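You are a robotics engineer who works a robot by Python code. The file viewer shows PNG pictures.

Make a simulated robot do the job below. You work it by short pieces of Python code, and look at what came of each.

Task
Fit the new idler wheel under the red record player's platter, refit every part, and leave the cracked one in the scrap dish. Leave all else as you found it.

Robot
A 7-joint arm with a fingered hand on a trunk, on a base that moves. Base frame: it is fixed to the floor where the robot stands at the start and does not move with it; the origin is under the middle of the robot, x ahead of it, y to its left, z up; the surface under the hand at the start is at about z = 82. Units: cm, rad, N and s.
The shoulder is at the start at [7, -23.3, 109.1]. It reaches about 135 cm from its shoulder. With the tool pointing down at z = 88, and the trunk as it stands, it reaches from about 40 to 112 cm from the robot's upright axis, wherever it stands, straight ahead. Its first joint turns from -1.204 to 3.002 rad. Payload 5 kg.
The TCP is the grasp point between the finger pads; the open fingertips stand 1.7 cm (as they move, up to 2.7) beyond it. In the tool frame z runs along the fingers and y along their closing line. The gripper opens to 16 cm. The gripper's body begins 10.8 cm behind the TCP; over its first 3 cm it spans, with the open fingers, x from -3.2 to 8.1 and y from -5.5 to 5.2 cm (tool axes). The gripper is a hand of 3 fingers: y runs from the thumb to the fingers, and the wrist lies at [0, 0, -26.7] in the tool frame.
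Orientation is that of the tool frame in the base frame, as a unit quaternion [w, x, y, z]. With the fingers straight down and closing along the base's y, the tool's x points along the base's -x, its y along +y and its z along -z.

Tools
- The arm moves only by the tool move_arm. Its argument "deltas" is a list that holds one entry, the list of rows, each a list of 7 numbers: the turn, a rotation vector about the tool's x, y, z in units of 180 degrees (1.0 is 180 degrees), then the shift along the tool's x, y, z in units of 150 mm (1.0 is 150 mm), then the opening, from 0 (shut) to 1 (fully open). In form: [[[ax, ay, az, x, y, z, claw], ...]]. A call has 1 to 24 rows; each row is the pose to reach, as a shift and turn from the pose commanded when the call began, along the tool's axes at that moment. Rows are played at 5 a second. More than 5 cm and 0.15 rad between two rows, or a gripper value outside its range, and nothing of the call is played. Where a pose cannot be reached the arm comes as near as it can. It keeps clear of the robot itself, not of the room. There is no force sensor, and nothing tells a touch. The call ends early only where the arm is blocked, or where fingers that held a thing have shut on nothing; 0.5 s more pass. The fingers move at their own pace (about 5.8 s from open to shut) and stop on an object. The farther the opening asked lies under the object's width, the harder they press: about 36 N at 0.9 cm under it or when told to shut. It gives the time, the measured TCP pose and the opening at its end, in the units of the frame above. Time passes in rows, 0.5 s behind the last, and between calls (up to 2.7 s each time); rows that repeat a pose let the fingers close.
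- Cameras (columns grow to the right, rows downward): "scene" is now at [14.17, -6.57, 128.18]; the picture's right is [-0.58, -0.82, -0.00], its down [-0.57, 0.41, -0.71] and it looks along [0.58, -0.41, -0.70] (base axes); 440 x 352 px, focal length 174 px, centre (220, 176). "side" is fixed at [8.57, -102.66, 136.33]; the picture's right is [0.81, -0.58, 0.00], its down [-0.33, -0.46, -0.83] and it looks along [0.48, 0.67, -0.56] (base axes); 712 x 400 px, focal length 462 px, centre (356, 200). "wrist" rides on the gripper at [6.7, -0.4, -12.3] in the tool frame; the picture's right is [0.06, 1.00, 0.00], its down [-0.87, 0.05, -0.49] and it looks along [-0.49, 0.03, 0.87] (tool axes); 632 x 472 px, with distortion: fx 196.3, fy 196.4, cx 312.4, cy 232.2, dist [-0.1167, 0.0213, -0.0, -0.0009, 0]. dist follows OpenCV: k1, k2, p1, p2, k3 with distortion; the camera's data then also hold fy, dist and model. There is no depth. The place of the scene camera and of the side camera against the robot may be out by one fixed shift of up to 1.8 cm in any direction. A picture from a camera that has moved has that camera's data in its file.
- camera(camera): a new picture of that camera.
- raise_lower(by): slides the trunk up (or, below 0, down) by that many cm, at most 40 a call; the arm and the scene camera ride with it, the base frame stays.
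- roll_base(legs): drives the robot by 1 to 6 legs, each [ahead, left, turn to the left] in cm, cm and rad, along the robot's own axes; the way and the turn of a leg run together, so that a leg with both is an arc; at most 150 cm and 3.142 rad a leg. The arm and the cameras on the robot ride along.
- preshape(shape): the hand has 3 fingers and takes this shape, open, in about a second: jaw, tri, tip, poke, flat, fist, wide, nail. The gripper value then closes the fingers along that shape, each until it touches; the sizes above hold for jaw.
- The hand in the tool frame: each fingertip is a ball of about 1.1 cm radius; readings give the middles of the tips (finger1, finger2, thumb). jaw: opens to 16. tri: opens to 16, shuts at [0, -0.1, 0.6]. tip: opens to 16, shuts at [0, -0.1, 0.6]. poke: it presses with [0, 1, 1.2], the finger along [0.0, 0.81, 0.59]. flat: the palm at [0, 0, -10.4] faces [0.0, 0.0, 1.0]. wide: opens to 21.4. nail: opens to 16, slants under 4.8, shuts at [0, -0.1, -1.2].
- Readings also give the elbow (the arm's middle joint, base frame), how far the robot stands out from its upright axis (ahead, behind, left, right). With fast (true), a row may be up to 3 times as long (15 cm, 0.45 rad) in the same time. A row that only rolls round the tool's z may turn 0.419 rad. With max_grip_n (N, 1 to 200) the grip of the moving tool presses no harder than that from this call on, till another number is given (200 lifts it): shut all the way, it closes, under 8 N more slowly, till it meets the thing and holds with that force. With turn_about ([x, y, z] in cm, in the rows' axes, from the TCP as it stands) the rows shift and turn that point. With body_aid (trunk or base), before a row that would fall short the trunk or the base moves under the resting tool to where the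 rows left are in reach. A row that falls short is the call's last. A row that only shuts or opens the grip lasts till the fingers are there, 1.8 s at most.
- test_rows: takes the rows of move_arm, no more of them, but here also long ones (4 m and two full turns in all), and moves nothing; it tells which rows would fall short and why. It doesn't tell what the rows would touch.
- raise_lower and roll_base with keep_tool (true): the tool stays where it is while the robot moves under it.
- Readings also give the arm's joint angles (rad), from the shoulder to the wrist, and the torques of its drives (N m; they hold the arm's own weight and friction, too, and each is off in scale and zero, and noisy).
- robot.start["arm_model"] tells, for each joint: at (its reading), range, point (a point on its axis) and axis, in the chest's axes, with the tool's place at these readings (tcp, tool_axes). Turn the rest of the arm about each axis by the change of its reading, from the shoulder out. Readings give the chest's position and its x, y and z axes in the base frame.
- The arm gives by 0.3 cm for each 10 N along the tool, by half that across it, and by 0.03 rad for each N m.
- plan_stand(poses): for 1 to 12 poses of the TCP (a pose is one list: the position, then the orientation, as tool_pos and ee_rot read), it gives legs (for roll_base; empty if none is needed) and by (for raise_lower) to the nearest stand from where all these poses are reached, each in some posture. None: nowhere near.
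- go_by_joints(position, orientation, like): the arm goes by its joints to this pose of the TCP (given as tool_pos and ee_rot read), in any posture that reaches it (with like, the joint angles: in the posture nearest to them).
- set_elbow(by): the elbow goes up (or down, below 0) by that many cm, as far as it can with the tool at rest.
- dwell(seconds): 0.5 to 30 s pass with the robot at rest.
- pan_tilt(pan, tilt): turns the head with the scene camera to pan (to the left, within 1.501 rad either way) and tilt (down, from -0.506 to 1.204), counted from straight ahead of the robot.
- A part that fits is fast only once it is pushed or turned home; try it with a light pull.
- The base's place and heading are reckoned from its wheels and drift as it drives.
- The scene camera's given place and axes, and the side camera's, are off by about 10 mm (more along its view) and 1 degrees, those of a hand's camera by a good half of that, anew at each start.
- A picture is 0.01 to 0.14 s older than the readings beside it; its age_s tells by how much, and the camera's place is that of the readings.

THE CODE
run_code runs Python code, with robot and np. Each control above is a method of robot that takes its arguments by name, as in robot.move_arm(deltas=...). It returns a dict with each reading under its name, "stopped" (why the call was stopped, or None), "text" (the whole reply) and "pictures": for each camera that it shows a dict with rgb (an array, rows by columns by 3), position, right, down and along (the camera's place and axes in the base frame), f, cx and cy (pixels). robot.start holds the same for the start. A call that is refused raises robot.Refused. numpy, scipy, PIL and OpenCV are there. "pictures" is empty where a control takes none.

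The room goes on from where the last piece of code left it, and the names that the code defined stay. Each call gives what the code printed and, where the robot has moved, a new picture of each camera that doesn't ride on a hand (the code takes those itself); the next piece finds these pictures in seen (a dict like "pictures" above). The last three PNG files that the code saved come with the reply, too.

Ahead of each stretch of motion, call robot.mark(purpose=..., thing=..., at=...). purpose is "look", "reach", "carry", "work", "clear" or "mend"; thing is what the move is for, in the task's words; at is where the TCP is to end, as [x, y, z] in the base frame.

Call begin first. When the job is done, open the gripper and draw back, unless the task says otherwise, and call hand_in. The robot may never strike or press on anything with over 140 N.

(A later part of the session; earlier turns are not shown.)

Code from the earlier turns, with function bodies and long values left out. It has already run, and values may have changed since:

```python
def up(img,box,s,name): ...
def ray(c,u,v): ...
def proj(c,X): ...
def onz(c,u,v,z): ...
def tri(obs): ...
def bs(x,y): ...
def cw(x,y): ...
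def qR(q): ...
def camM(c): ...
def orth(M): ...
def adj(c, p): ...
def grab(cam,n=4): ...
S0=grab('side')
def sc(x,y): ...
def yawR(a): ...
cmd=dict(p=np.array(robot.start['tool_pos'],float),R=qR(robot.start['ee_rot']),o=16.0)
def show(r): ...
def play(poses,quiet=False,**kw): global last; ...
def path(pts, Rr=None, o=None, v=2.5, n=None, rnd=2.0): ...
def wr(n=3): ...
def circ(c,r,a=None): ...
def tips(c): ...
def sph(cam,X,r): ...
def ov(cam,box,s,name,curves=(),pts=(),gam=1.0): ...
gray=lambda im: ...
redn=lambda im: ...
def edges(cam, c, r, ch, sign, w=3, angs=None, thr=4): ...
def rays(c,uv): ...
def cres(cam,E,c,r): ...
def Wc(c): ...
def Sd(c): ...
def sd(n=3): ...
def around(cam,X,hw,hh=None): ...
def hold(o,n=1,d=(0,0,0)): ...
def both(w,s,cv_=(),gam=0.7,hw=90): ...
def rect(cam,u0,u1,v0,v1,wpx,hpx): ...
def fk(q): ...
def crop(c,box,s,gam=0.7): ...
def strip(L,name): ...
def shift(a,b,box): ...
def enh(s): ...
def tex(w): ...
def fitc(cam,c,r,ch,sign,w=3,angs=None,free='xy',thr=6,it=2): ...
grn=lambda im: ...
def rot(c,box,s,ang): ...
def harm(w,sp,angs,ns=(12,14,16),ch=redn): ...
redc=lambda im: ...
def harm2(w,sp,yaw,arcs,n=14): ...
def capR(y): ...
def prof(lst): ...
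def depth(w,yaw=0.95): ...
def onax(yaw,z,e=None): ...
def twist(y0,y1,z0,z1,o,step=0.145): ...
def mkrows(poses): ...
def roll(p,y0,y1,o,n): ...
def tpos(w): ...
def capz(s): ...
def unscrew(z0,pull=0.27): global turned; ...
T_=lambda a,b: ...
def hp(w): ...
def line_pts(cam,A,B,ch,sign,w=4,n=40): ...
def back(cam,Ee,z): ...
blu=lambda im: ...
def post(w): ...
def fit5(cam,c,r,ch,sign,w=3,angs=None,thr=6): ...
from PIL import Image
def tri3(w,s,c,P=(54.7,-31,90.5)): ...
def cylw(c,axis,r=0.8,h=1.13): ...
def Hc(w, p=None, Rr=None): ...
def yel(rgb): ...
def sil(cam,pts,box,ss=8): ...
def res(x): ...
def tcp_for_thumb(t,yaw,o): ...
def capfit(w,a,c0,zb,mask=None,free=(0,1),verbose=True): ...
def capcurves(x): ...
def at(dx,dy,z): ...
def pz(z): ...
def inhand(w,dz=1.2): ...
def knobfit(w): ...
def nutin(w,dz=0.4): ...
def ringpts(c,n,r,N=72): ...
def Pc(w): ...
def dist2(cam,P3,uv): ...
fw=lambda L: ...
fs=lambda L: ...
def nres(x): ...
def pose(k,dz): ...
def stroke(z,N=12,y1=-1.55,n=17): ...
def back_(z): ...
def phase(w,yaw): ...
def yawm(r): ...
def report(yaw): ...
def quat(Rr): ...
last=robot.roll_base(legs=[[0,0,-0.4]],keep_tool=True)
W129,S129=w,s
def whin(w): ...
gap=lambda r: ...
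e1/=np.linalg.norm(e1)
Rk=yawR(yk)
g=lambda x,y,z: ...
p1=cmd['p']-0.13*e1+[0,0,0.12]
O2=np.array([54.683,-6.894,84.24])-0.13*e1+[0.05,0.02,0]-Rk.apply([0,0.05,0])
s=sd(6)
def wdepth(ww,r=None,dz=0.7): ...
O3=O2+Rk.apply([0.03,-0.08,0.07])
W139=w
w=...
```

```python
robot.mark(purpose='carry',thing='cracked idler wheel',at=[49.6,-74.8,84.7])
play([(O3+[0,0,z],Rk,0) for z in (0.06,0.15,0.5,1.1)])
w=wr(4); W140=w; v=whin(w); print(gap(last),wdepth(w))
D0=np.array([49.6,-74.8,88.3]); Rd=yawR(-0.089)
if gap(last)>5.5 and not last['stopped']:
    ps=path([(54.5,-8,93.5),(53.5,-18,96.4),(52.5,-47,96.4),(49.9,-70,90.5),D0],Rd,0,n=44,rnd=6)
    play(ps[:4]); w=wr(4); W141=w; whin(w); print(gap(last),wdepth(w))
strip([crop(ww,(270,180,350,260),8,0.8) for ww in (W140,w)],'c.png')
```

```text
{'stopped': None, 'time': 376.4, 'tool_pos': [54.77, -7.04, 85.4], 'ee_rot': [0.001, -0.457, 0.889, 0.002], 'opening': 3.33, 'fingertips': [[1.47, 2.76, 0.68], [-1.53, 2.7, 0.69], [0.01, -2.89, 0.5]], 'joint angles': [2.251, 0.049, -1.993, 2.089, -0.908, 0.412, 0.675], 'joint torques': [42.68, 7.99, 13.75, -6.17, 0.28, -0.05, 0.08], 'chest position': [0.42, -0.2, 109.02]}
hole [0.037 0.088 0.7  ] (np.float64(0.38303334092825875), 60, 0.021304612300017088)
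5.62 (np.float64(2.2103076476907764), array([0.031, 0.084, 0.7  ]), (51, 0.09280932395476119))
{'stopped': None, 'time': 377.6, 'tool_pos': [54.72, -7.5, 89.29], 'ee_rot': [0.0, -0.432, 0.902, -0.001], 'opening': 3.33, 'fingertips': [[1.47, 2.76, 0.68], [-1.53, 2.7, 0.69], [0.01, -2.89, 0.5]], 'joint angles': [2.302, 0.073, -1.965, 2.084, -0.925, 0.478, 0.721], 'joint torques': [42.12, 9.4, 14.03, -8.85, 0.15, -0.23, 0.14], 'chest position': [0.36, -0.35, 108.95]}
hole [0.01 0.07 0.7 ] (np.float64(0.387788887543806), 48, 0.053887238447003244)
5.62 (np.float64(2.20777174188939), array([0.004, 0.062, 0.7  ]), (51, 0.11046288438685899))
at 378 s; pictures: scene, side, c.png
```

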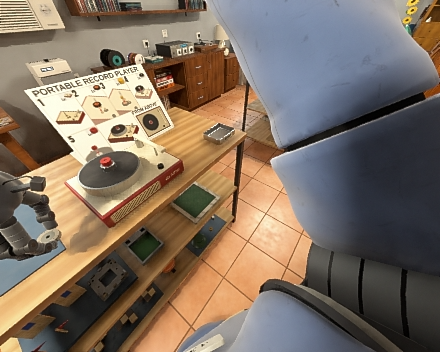

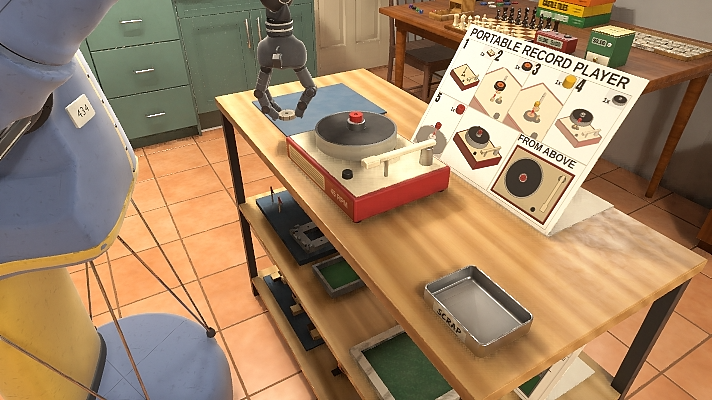

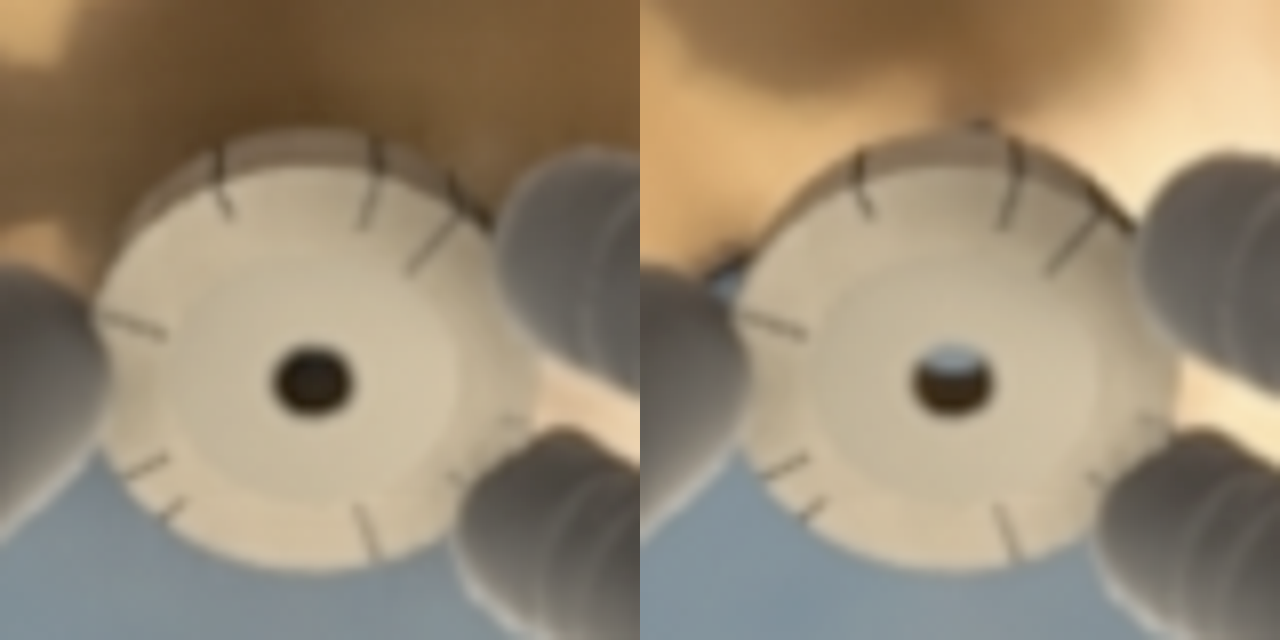

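```python
play(ps[4:24])
if not last['stopped'] and gap(last)>5.45:
    play(ps[24:])
    w=wr(5); s=sd(4); W142,S142=w,s; print(gap(last))
    Image.fromarray(crop(w,(190,110,430,310),5,0.8)).save('c.png')
```

```text
{'stopped': None, 'time': 382.1, 'tool_pos': [52.68, -42.69, 96.36], 'ee_rot': [-0.003, -0.184, 0.983, -0.002], 'opening': 3.33, 'fingertips': [[1.47, 2.76, 0.68], [-1.53, 2.7, 0.69], [0.01, -2.89, 0.5]], 'joint angles': [2.416, 0.599, -2.19, 2.07, -1.182, 0.546, 0.585], 'joint torques': [40.35, -8.37, 14.17, -8.04, 0.15, 0.09, 0.22], 'chest position': [0.19, -0.51, 109.14]}
{'stopped': None, 'time': 387.2, 'tool_pos': [49.63, -74.76, 88.78], 'ee_rot': [0.002, 0.045, 0.999, -0.004], 'opening': 3.22, 'fingertips': [[1.48, 2.75, 0.63], [-1.52, 2.53, 0.53], [-0.04, -3.02, 0.56]], 'joint angles': [2.374, 0.869, -2.468, 1.733, -1.265, 0.426, 0.389], 'joint torques': [42.0, -20.07, 18.32, -7.19, 0.33, -0.12, 0.11], 'chest position': [0.15, -0.64, 109.14]}
5.66
at 387 s; pictures: scene, side, c.png
```

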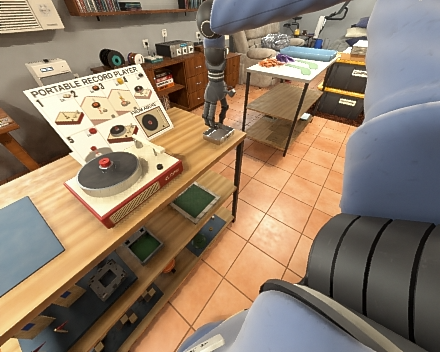

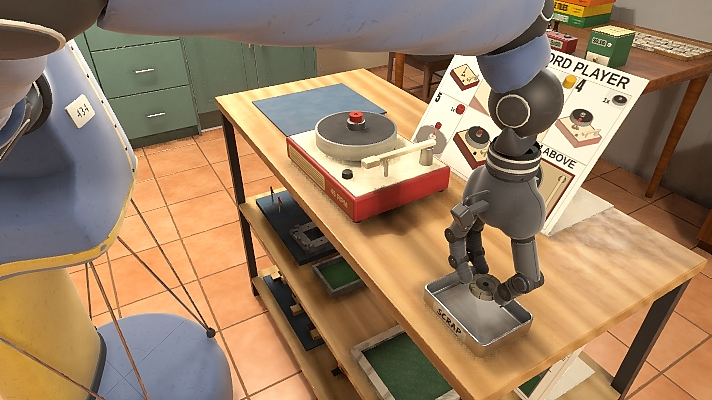

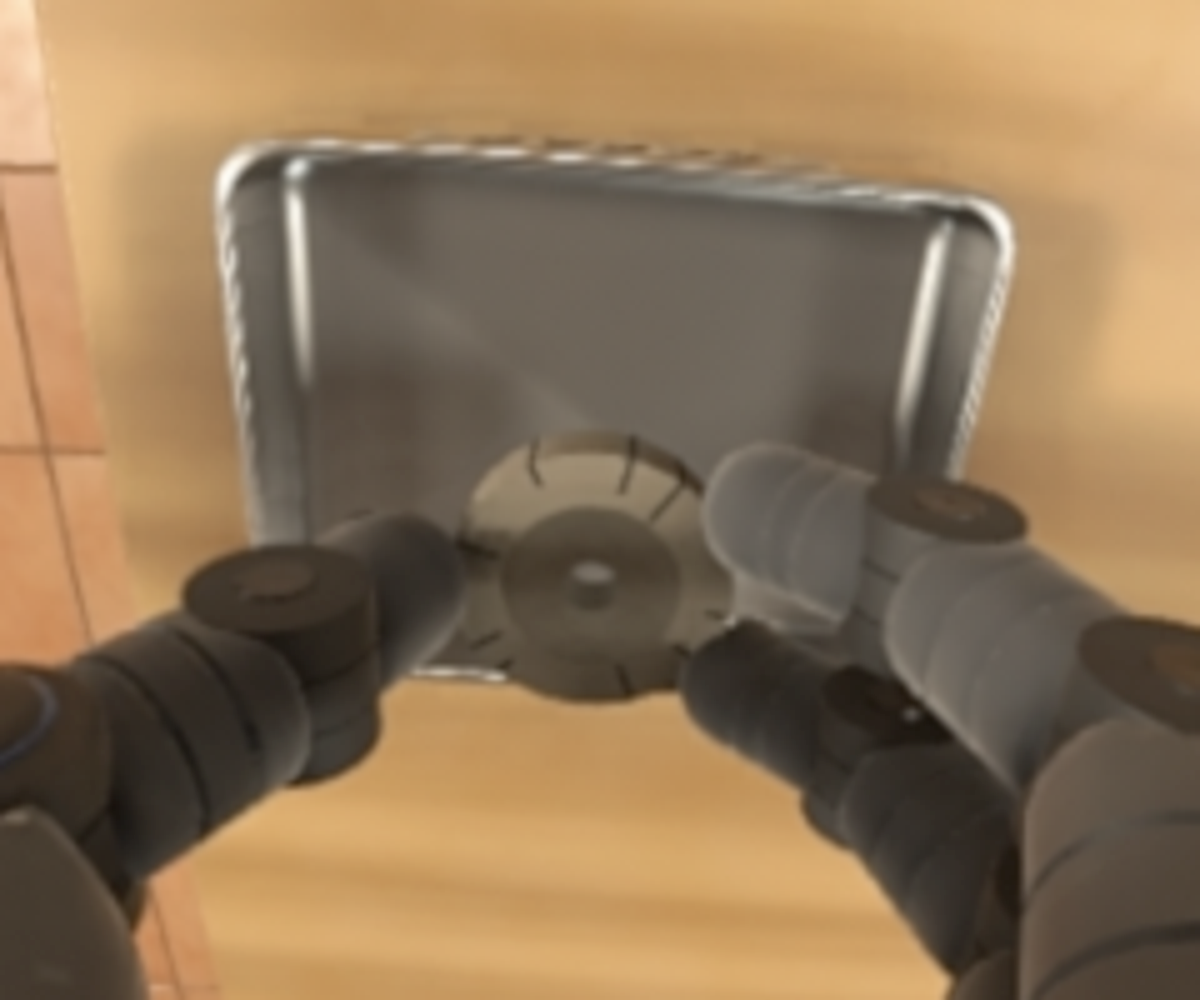

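```python
cmd['p']=(np.array(last['tool_pos'])+hp(w))/2; cmd['R']=qR(last['ee_rot']); print(cmd['p'],hp(w))
a=Hc(w); sa=Sd(S129)
uvw=lambda x,y:(190+x/5-0.5,110+y/5-0.5)
Image.fromarray(crop(S129,(415,255,545,365),9,0.9)).save('b.png')
for z in (84.8,85.2,85.6):
    print(z,[np.round(onz(a,*uvw(x,y),z)[:2],2).tolist() for x,y in ((600,160),(460,675),(240,400),(975,400))])
print('floor',[np.round(onz(a,*uvw(x,y),82.55)[:2],2).tolist() for x,y in ((600,190),(308,400),(903,400))])
for z in (84.8,85.2,85.6):
    print(z,[np.round(onz(sa,u,v,z)[:2],2).tolist() for u,v in ((450,313),(503,290),(508,331),(449,275))])
```

```text
[ 49.666 -74.778  88.683] [ 49.701 -74.797  88.587]
84.8 [[43.71, -74.46], [53.23, -77.63], [47.37, -80.93], [47.74, -68.02]]
85.2 [[43.68, -74.45], [52.97, -77.55], [47.25, -80.76], [47.61, -68.17]]
85.6 [[43.65, -74.44], [52.71, -77.46], [47.13, -80.6], [47.48, -68.32]]
floor [[44.41, -74.52], [48.12, -80.46], [48.46, -68.65]]
84.8 [[44.54, -73.56], [54.14, -74.94], [48.67, -80.38], [49.87, -67.99]]
85.2 [[44.25, -73.78], [53.77, -75.16], [48.34, -80.55], [49.53, -68.26]]
85.6 [[43.96, -74.01], [53.4, -75.38], [48.02, -80.73], [49.2, -68.54]]
at 387 s; pictures: b.png
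```

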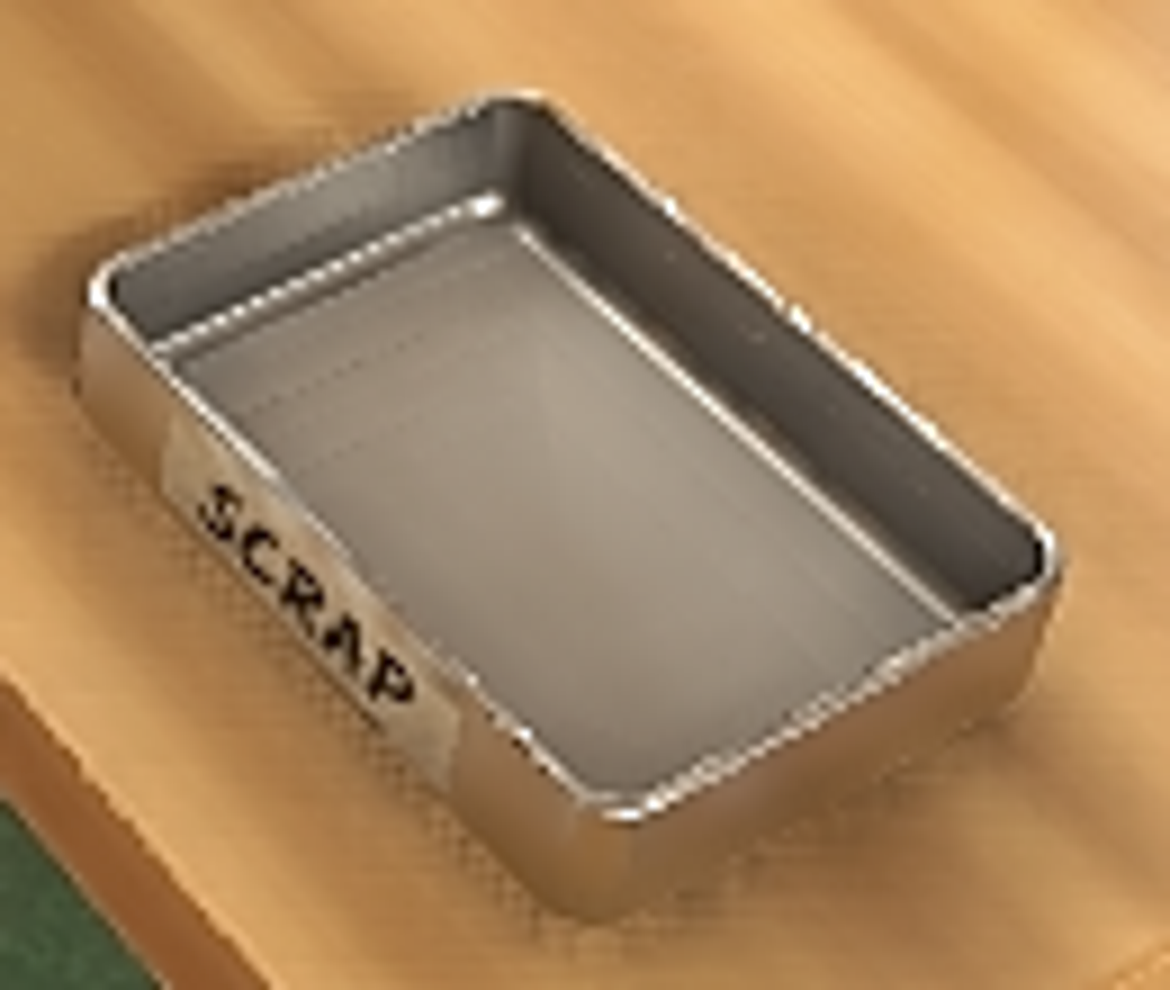

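```python
D1=np.array([48.6,-74.7,84.55]); Rd=yawR(-0.08)
robot.mark(purpose='carry',thing='cracked idler wheel',at=[float(v) for v in D1])
play(path([D1+[0,0,2.8],D1],Rd,0,n=7,rnd=1))
w=wr(3); s=sd(3); W143,S143=w,s
robot.mark(purpose='clear',thing='cracked idler wheel',at=[47,-66,102])
play([(D1,Rd,4.0)]+[(p,Rr,4.0) for p,Rr,_ in path([D1+[0,0,8],(47,-66,102)],Rd,4.0,n=12,rnd=3)])
w=wr(5); s=sd(10); W144,S144=w,s
Image.fromarray(w['rgb']).resize((1264,944),Image.LANCZOS).save('w_full.png')
strip([crop(ss,(415,245,555,365),4,0.9) for ss in (S0,S143,S144)],'b.png')
strip([crop(ss,(275,85,465,235),4,1) for ss in (S0,S144)],'c.png'); print(capz(s))
```

```text
{'stopped': None, 'time': 389.0, 'tool_pos': [48.57, -74.53, 84.57], 'ee_rot': [-0.002, 0.041, 0.999, 0.001], 'opening': 3.39, 'fingertips': [[1.48, 2.75, 0.63], [-1.41, 2.66, 0.63], [-0.04, -3.02, 0.56]], 'joint angles': [2.3, 0.92, -2.414, 1.756, -1.274, 0.363, 0.384], 'joint torques': [43.09, -18.97, 18.37, -5.57, 0.28, -0.24, 0.17], 'chest position': [0.16, -0.73, 109.04]}
{'stopped': None, 'time': 392.6, 'tool_pos': [46.97, -66.15, 102.2], 'ee_rot': [-0.002, 0.041, 0.999, 0.003], 'opening': 3.93, 'fingertips': [[1.49, 2.99, 0.6], [-1.55, 3.04, 0.63], [0.02, -3.21, 0.56]], 'joint angles': [2.559, 0.827, -2.393, 1.843, -1.41, 0.583, 0.469], 'joint torques': [37.8, -20.36, 17.19, -8.85, 0.31, 0.03, 0.24], 'chest position': [0.11, -0.68, 109.07]}
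110.95953757225433
at 393 s; pictures: scene, side, w_full.png, b.png, c.png
```

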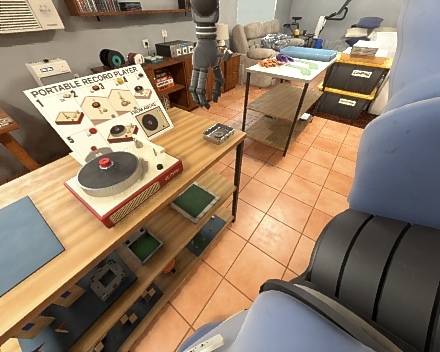

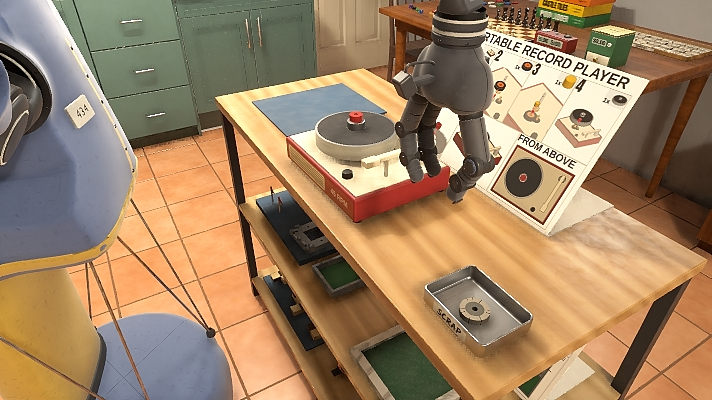

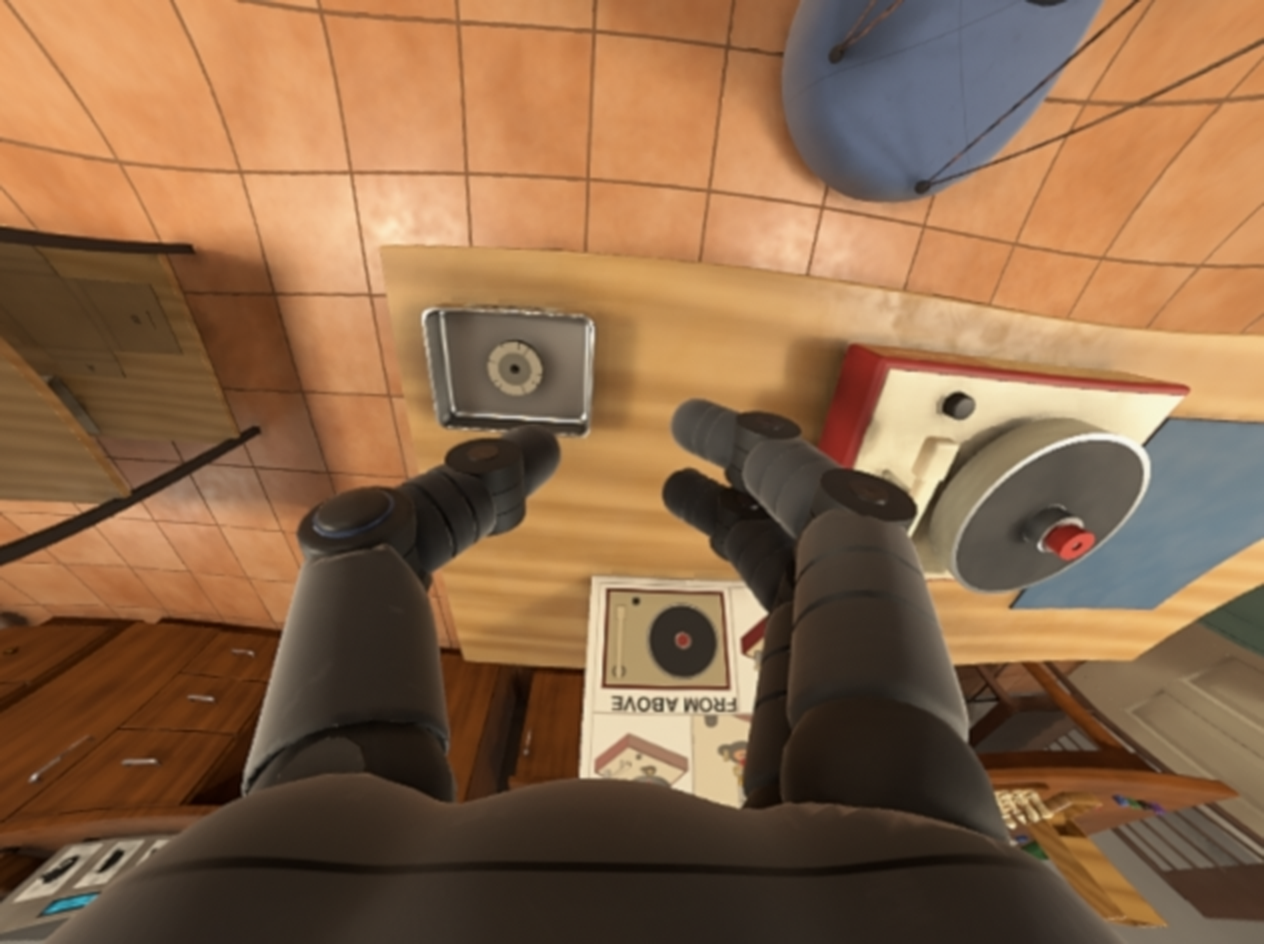

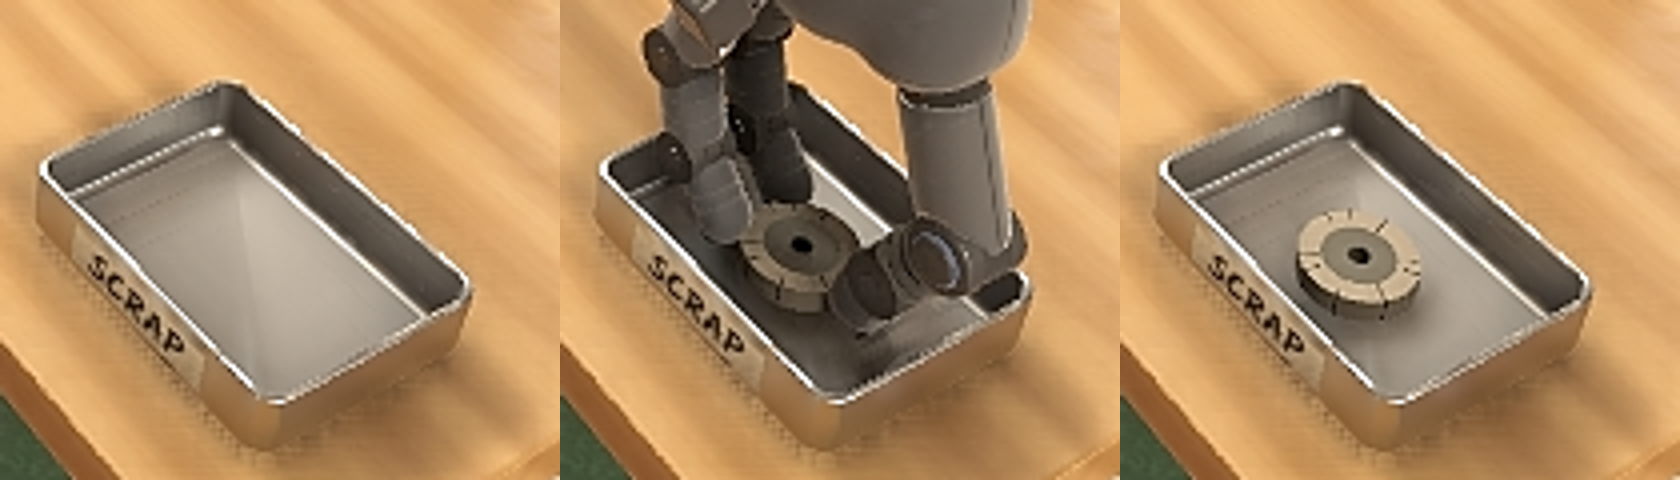

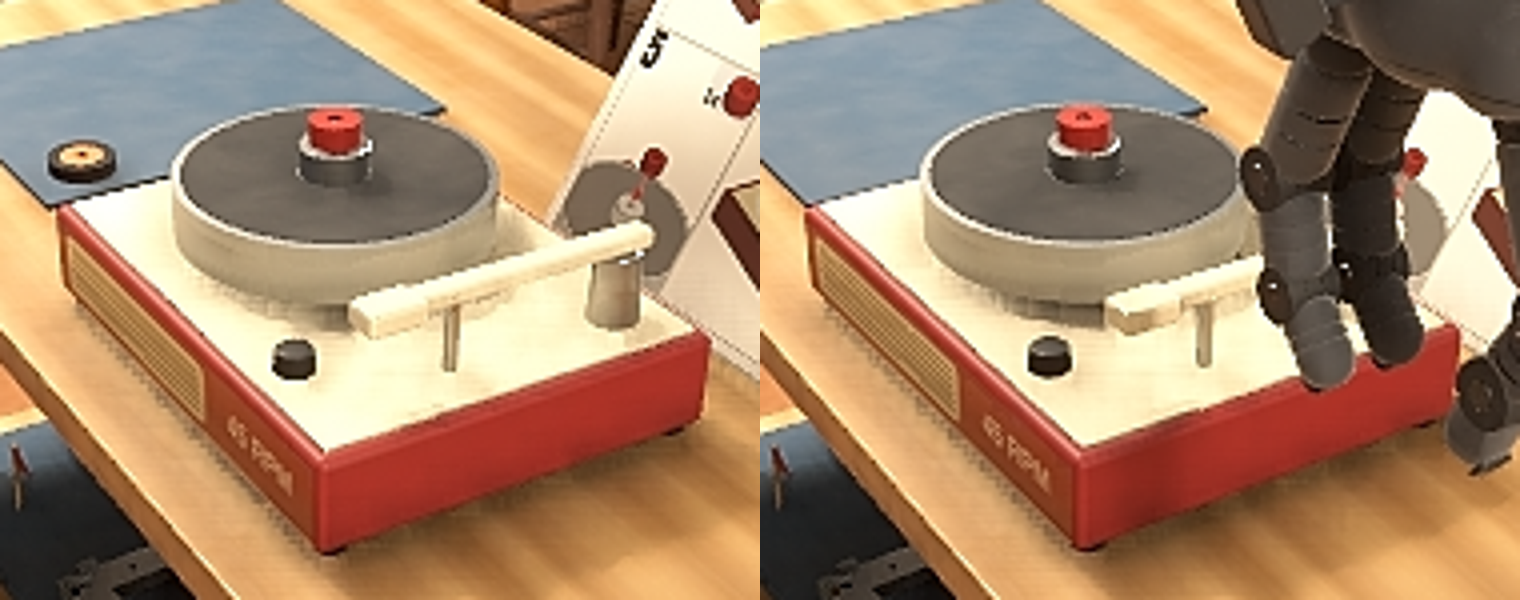

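Request:
hand_in()

```text
Handed in.
```

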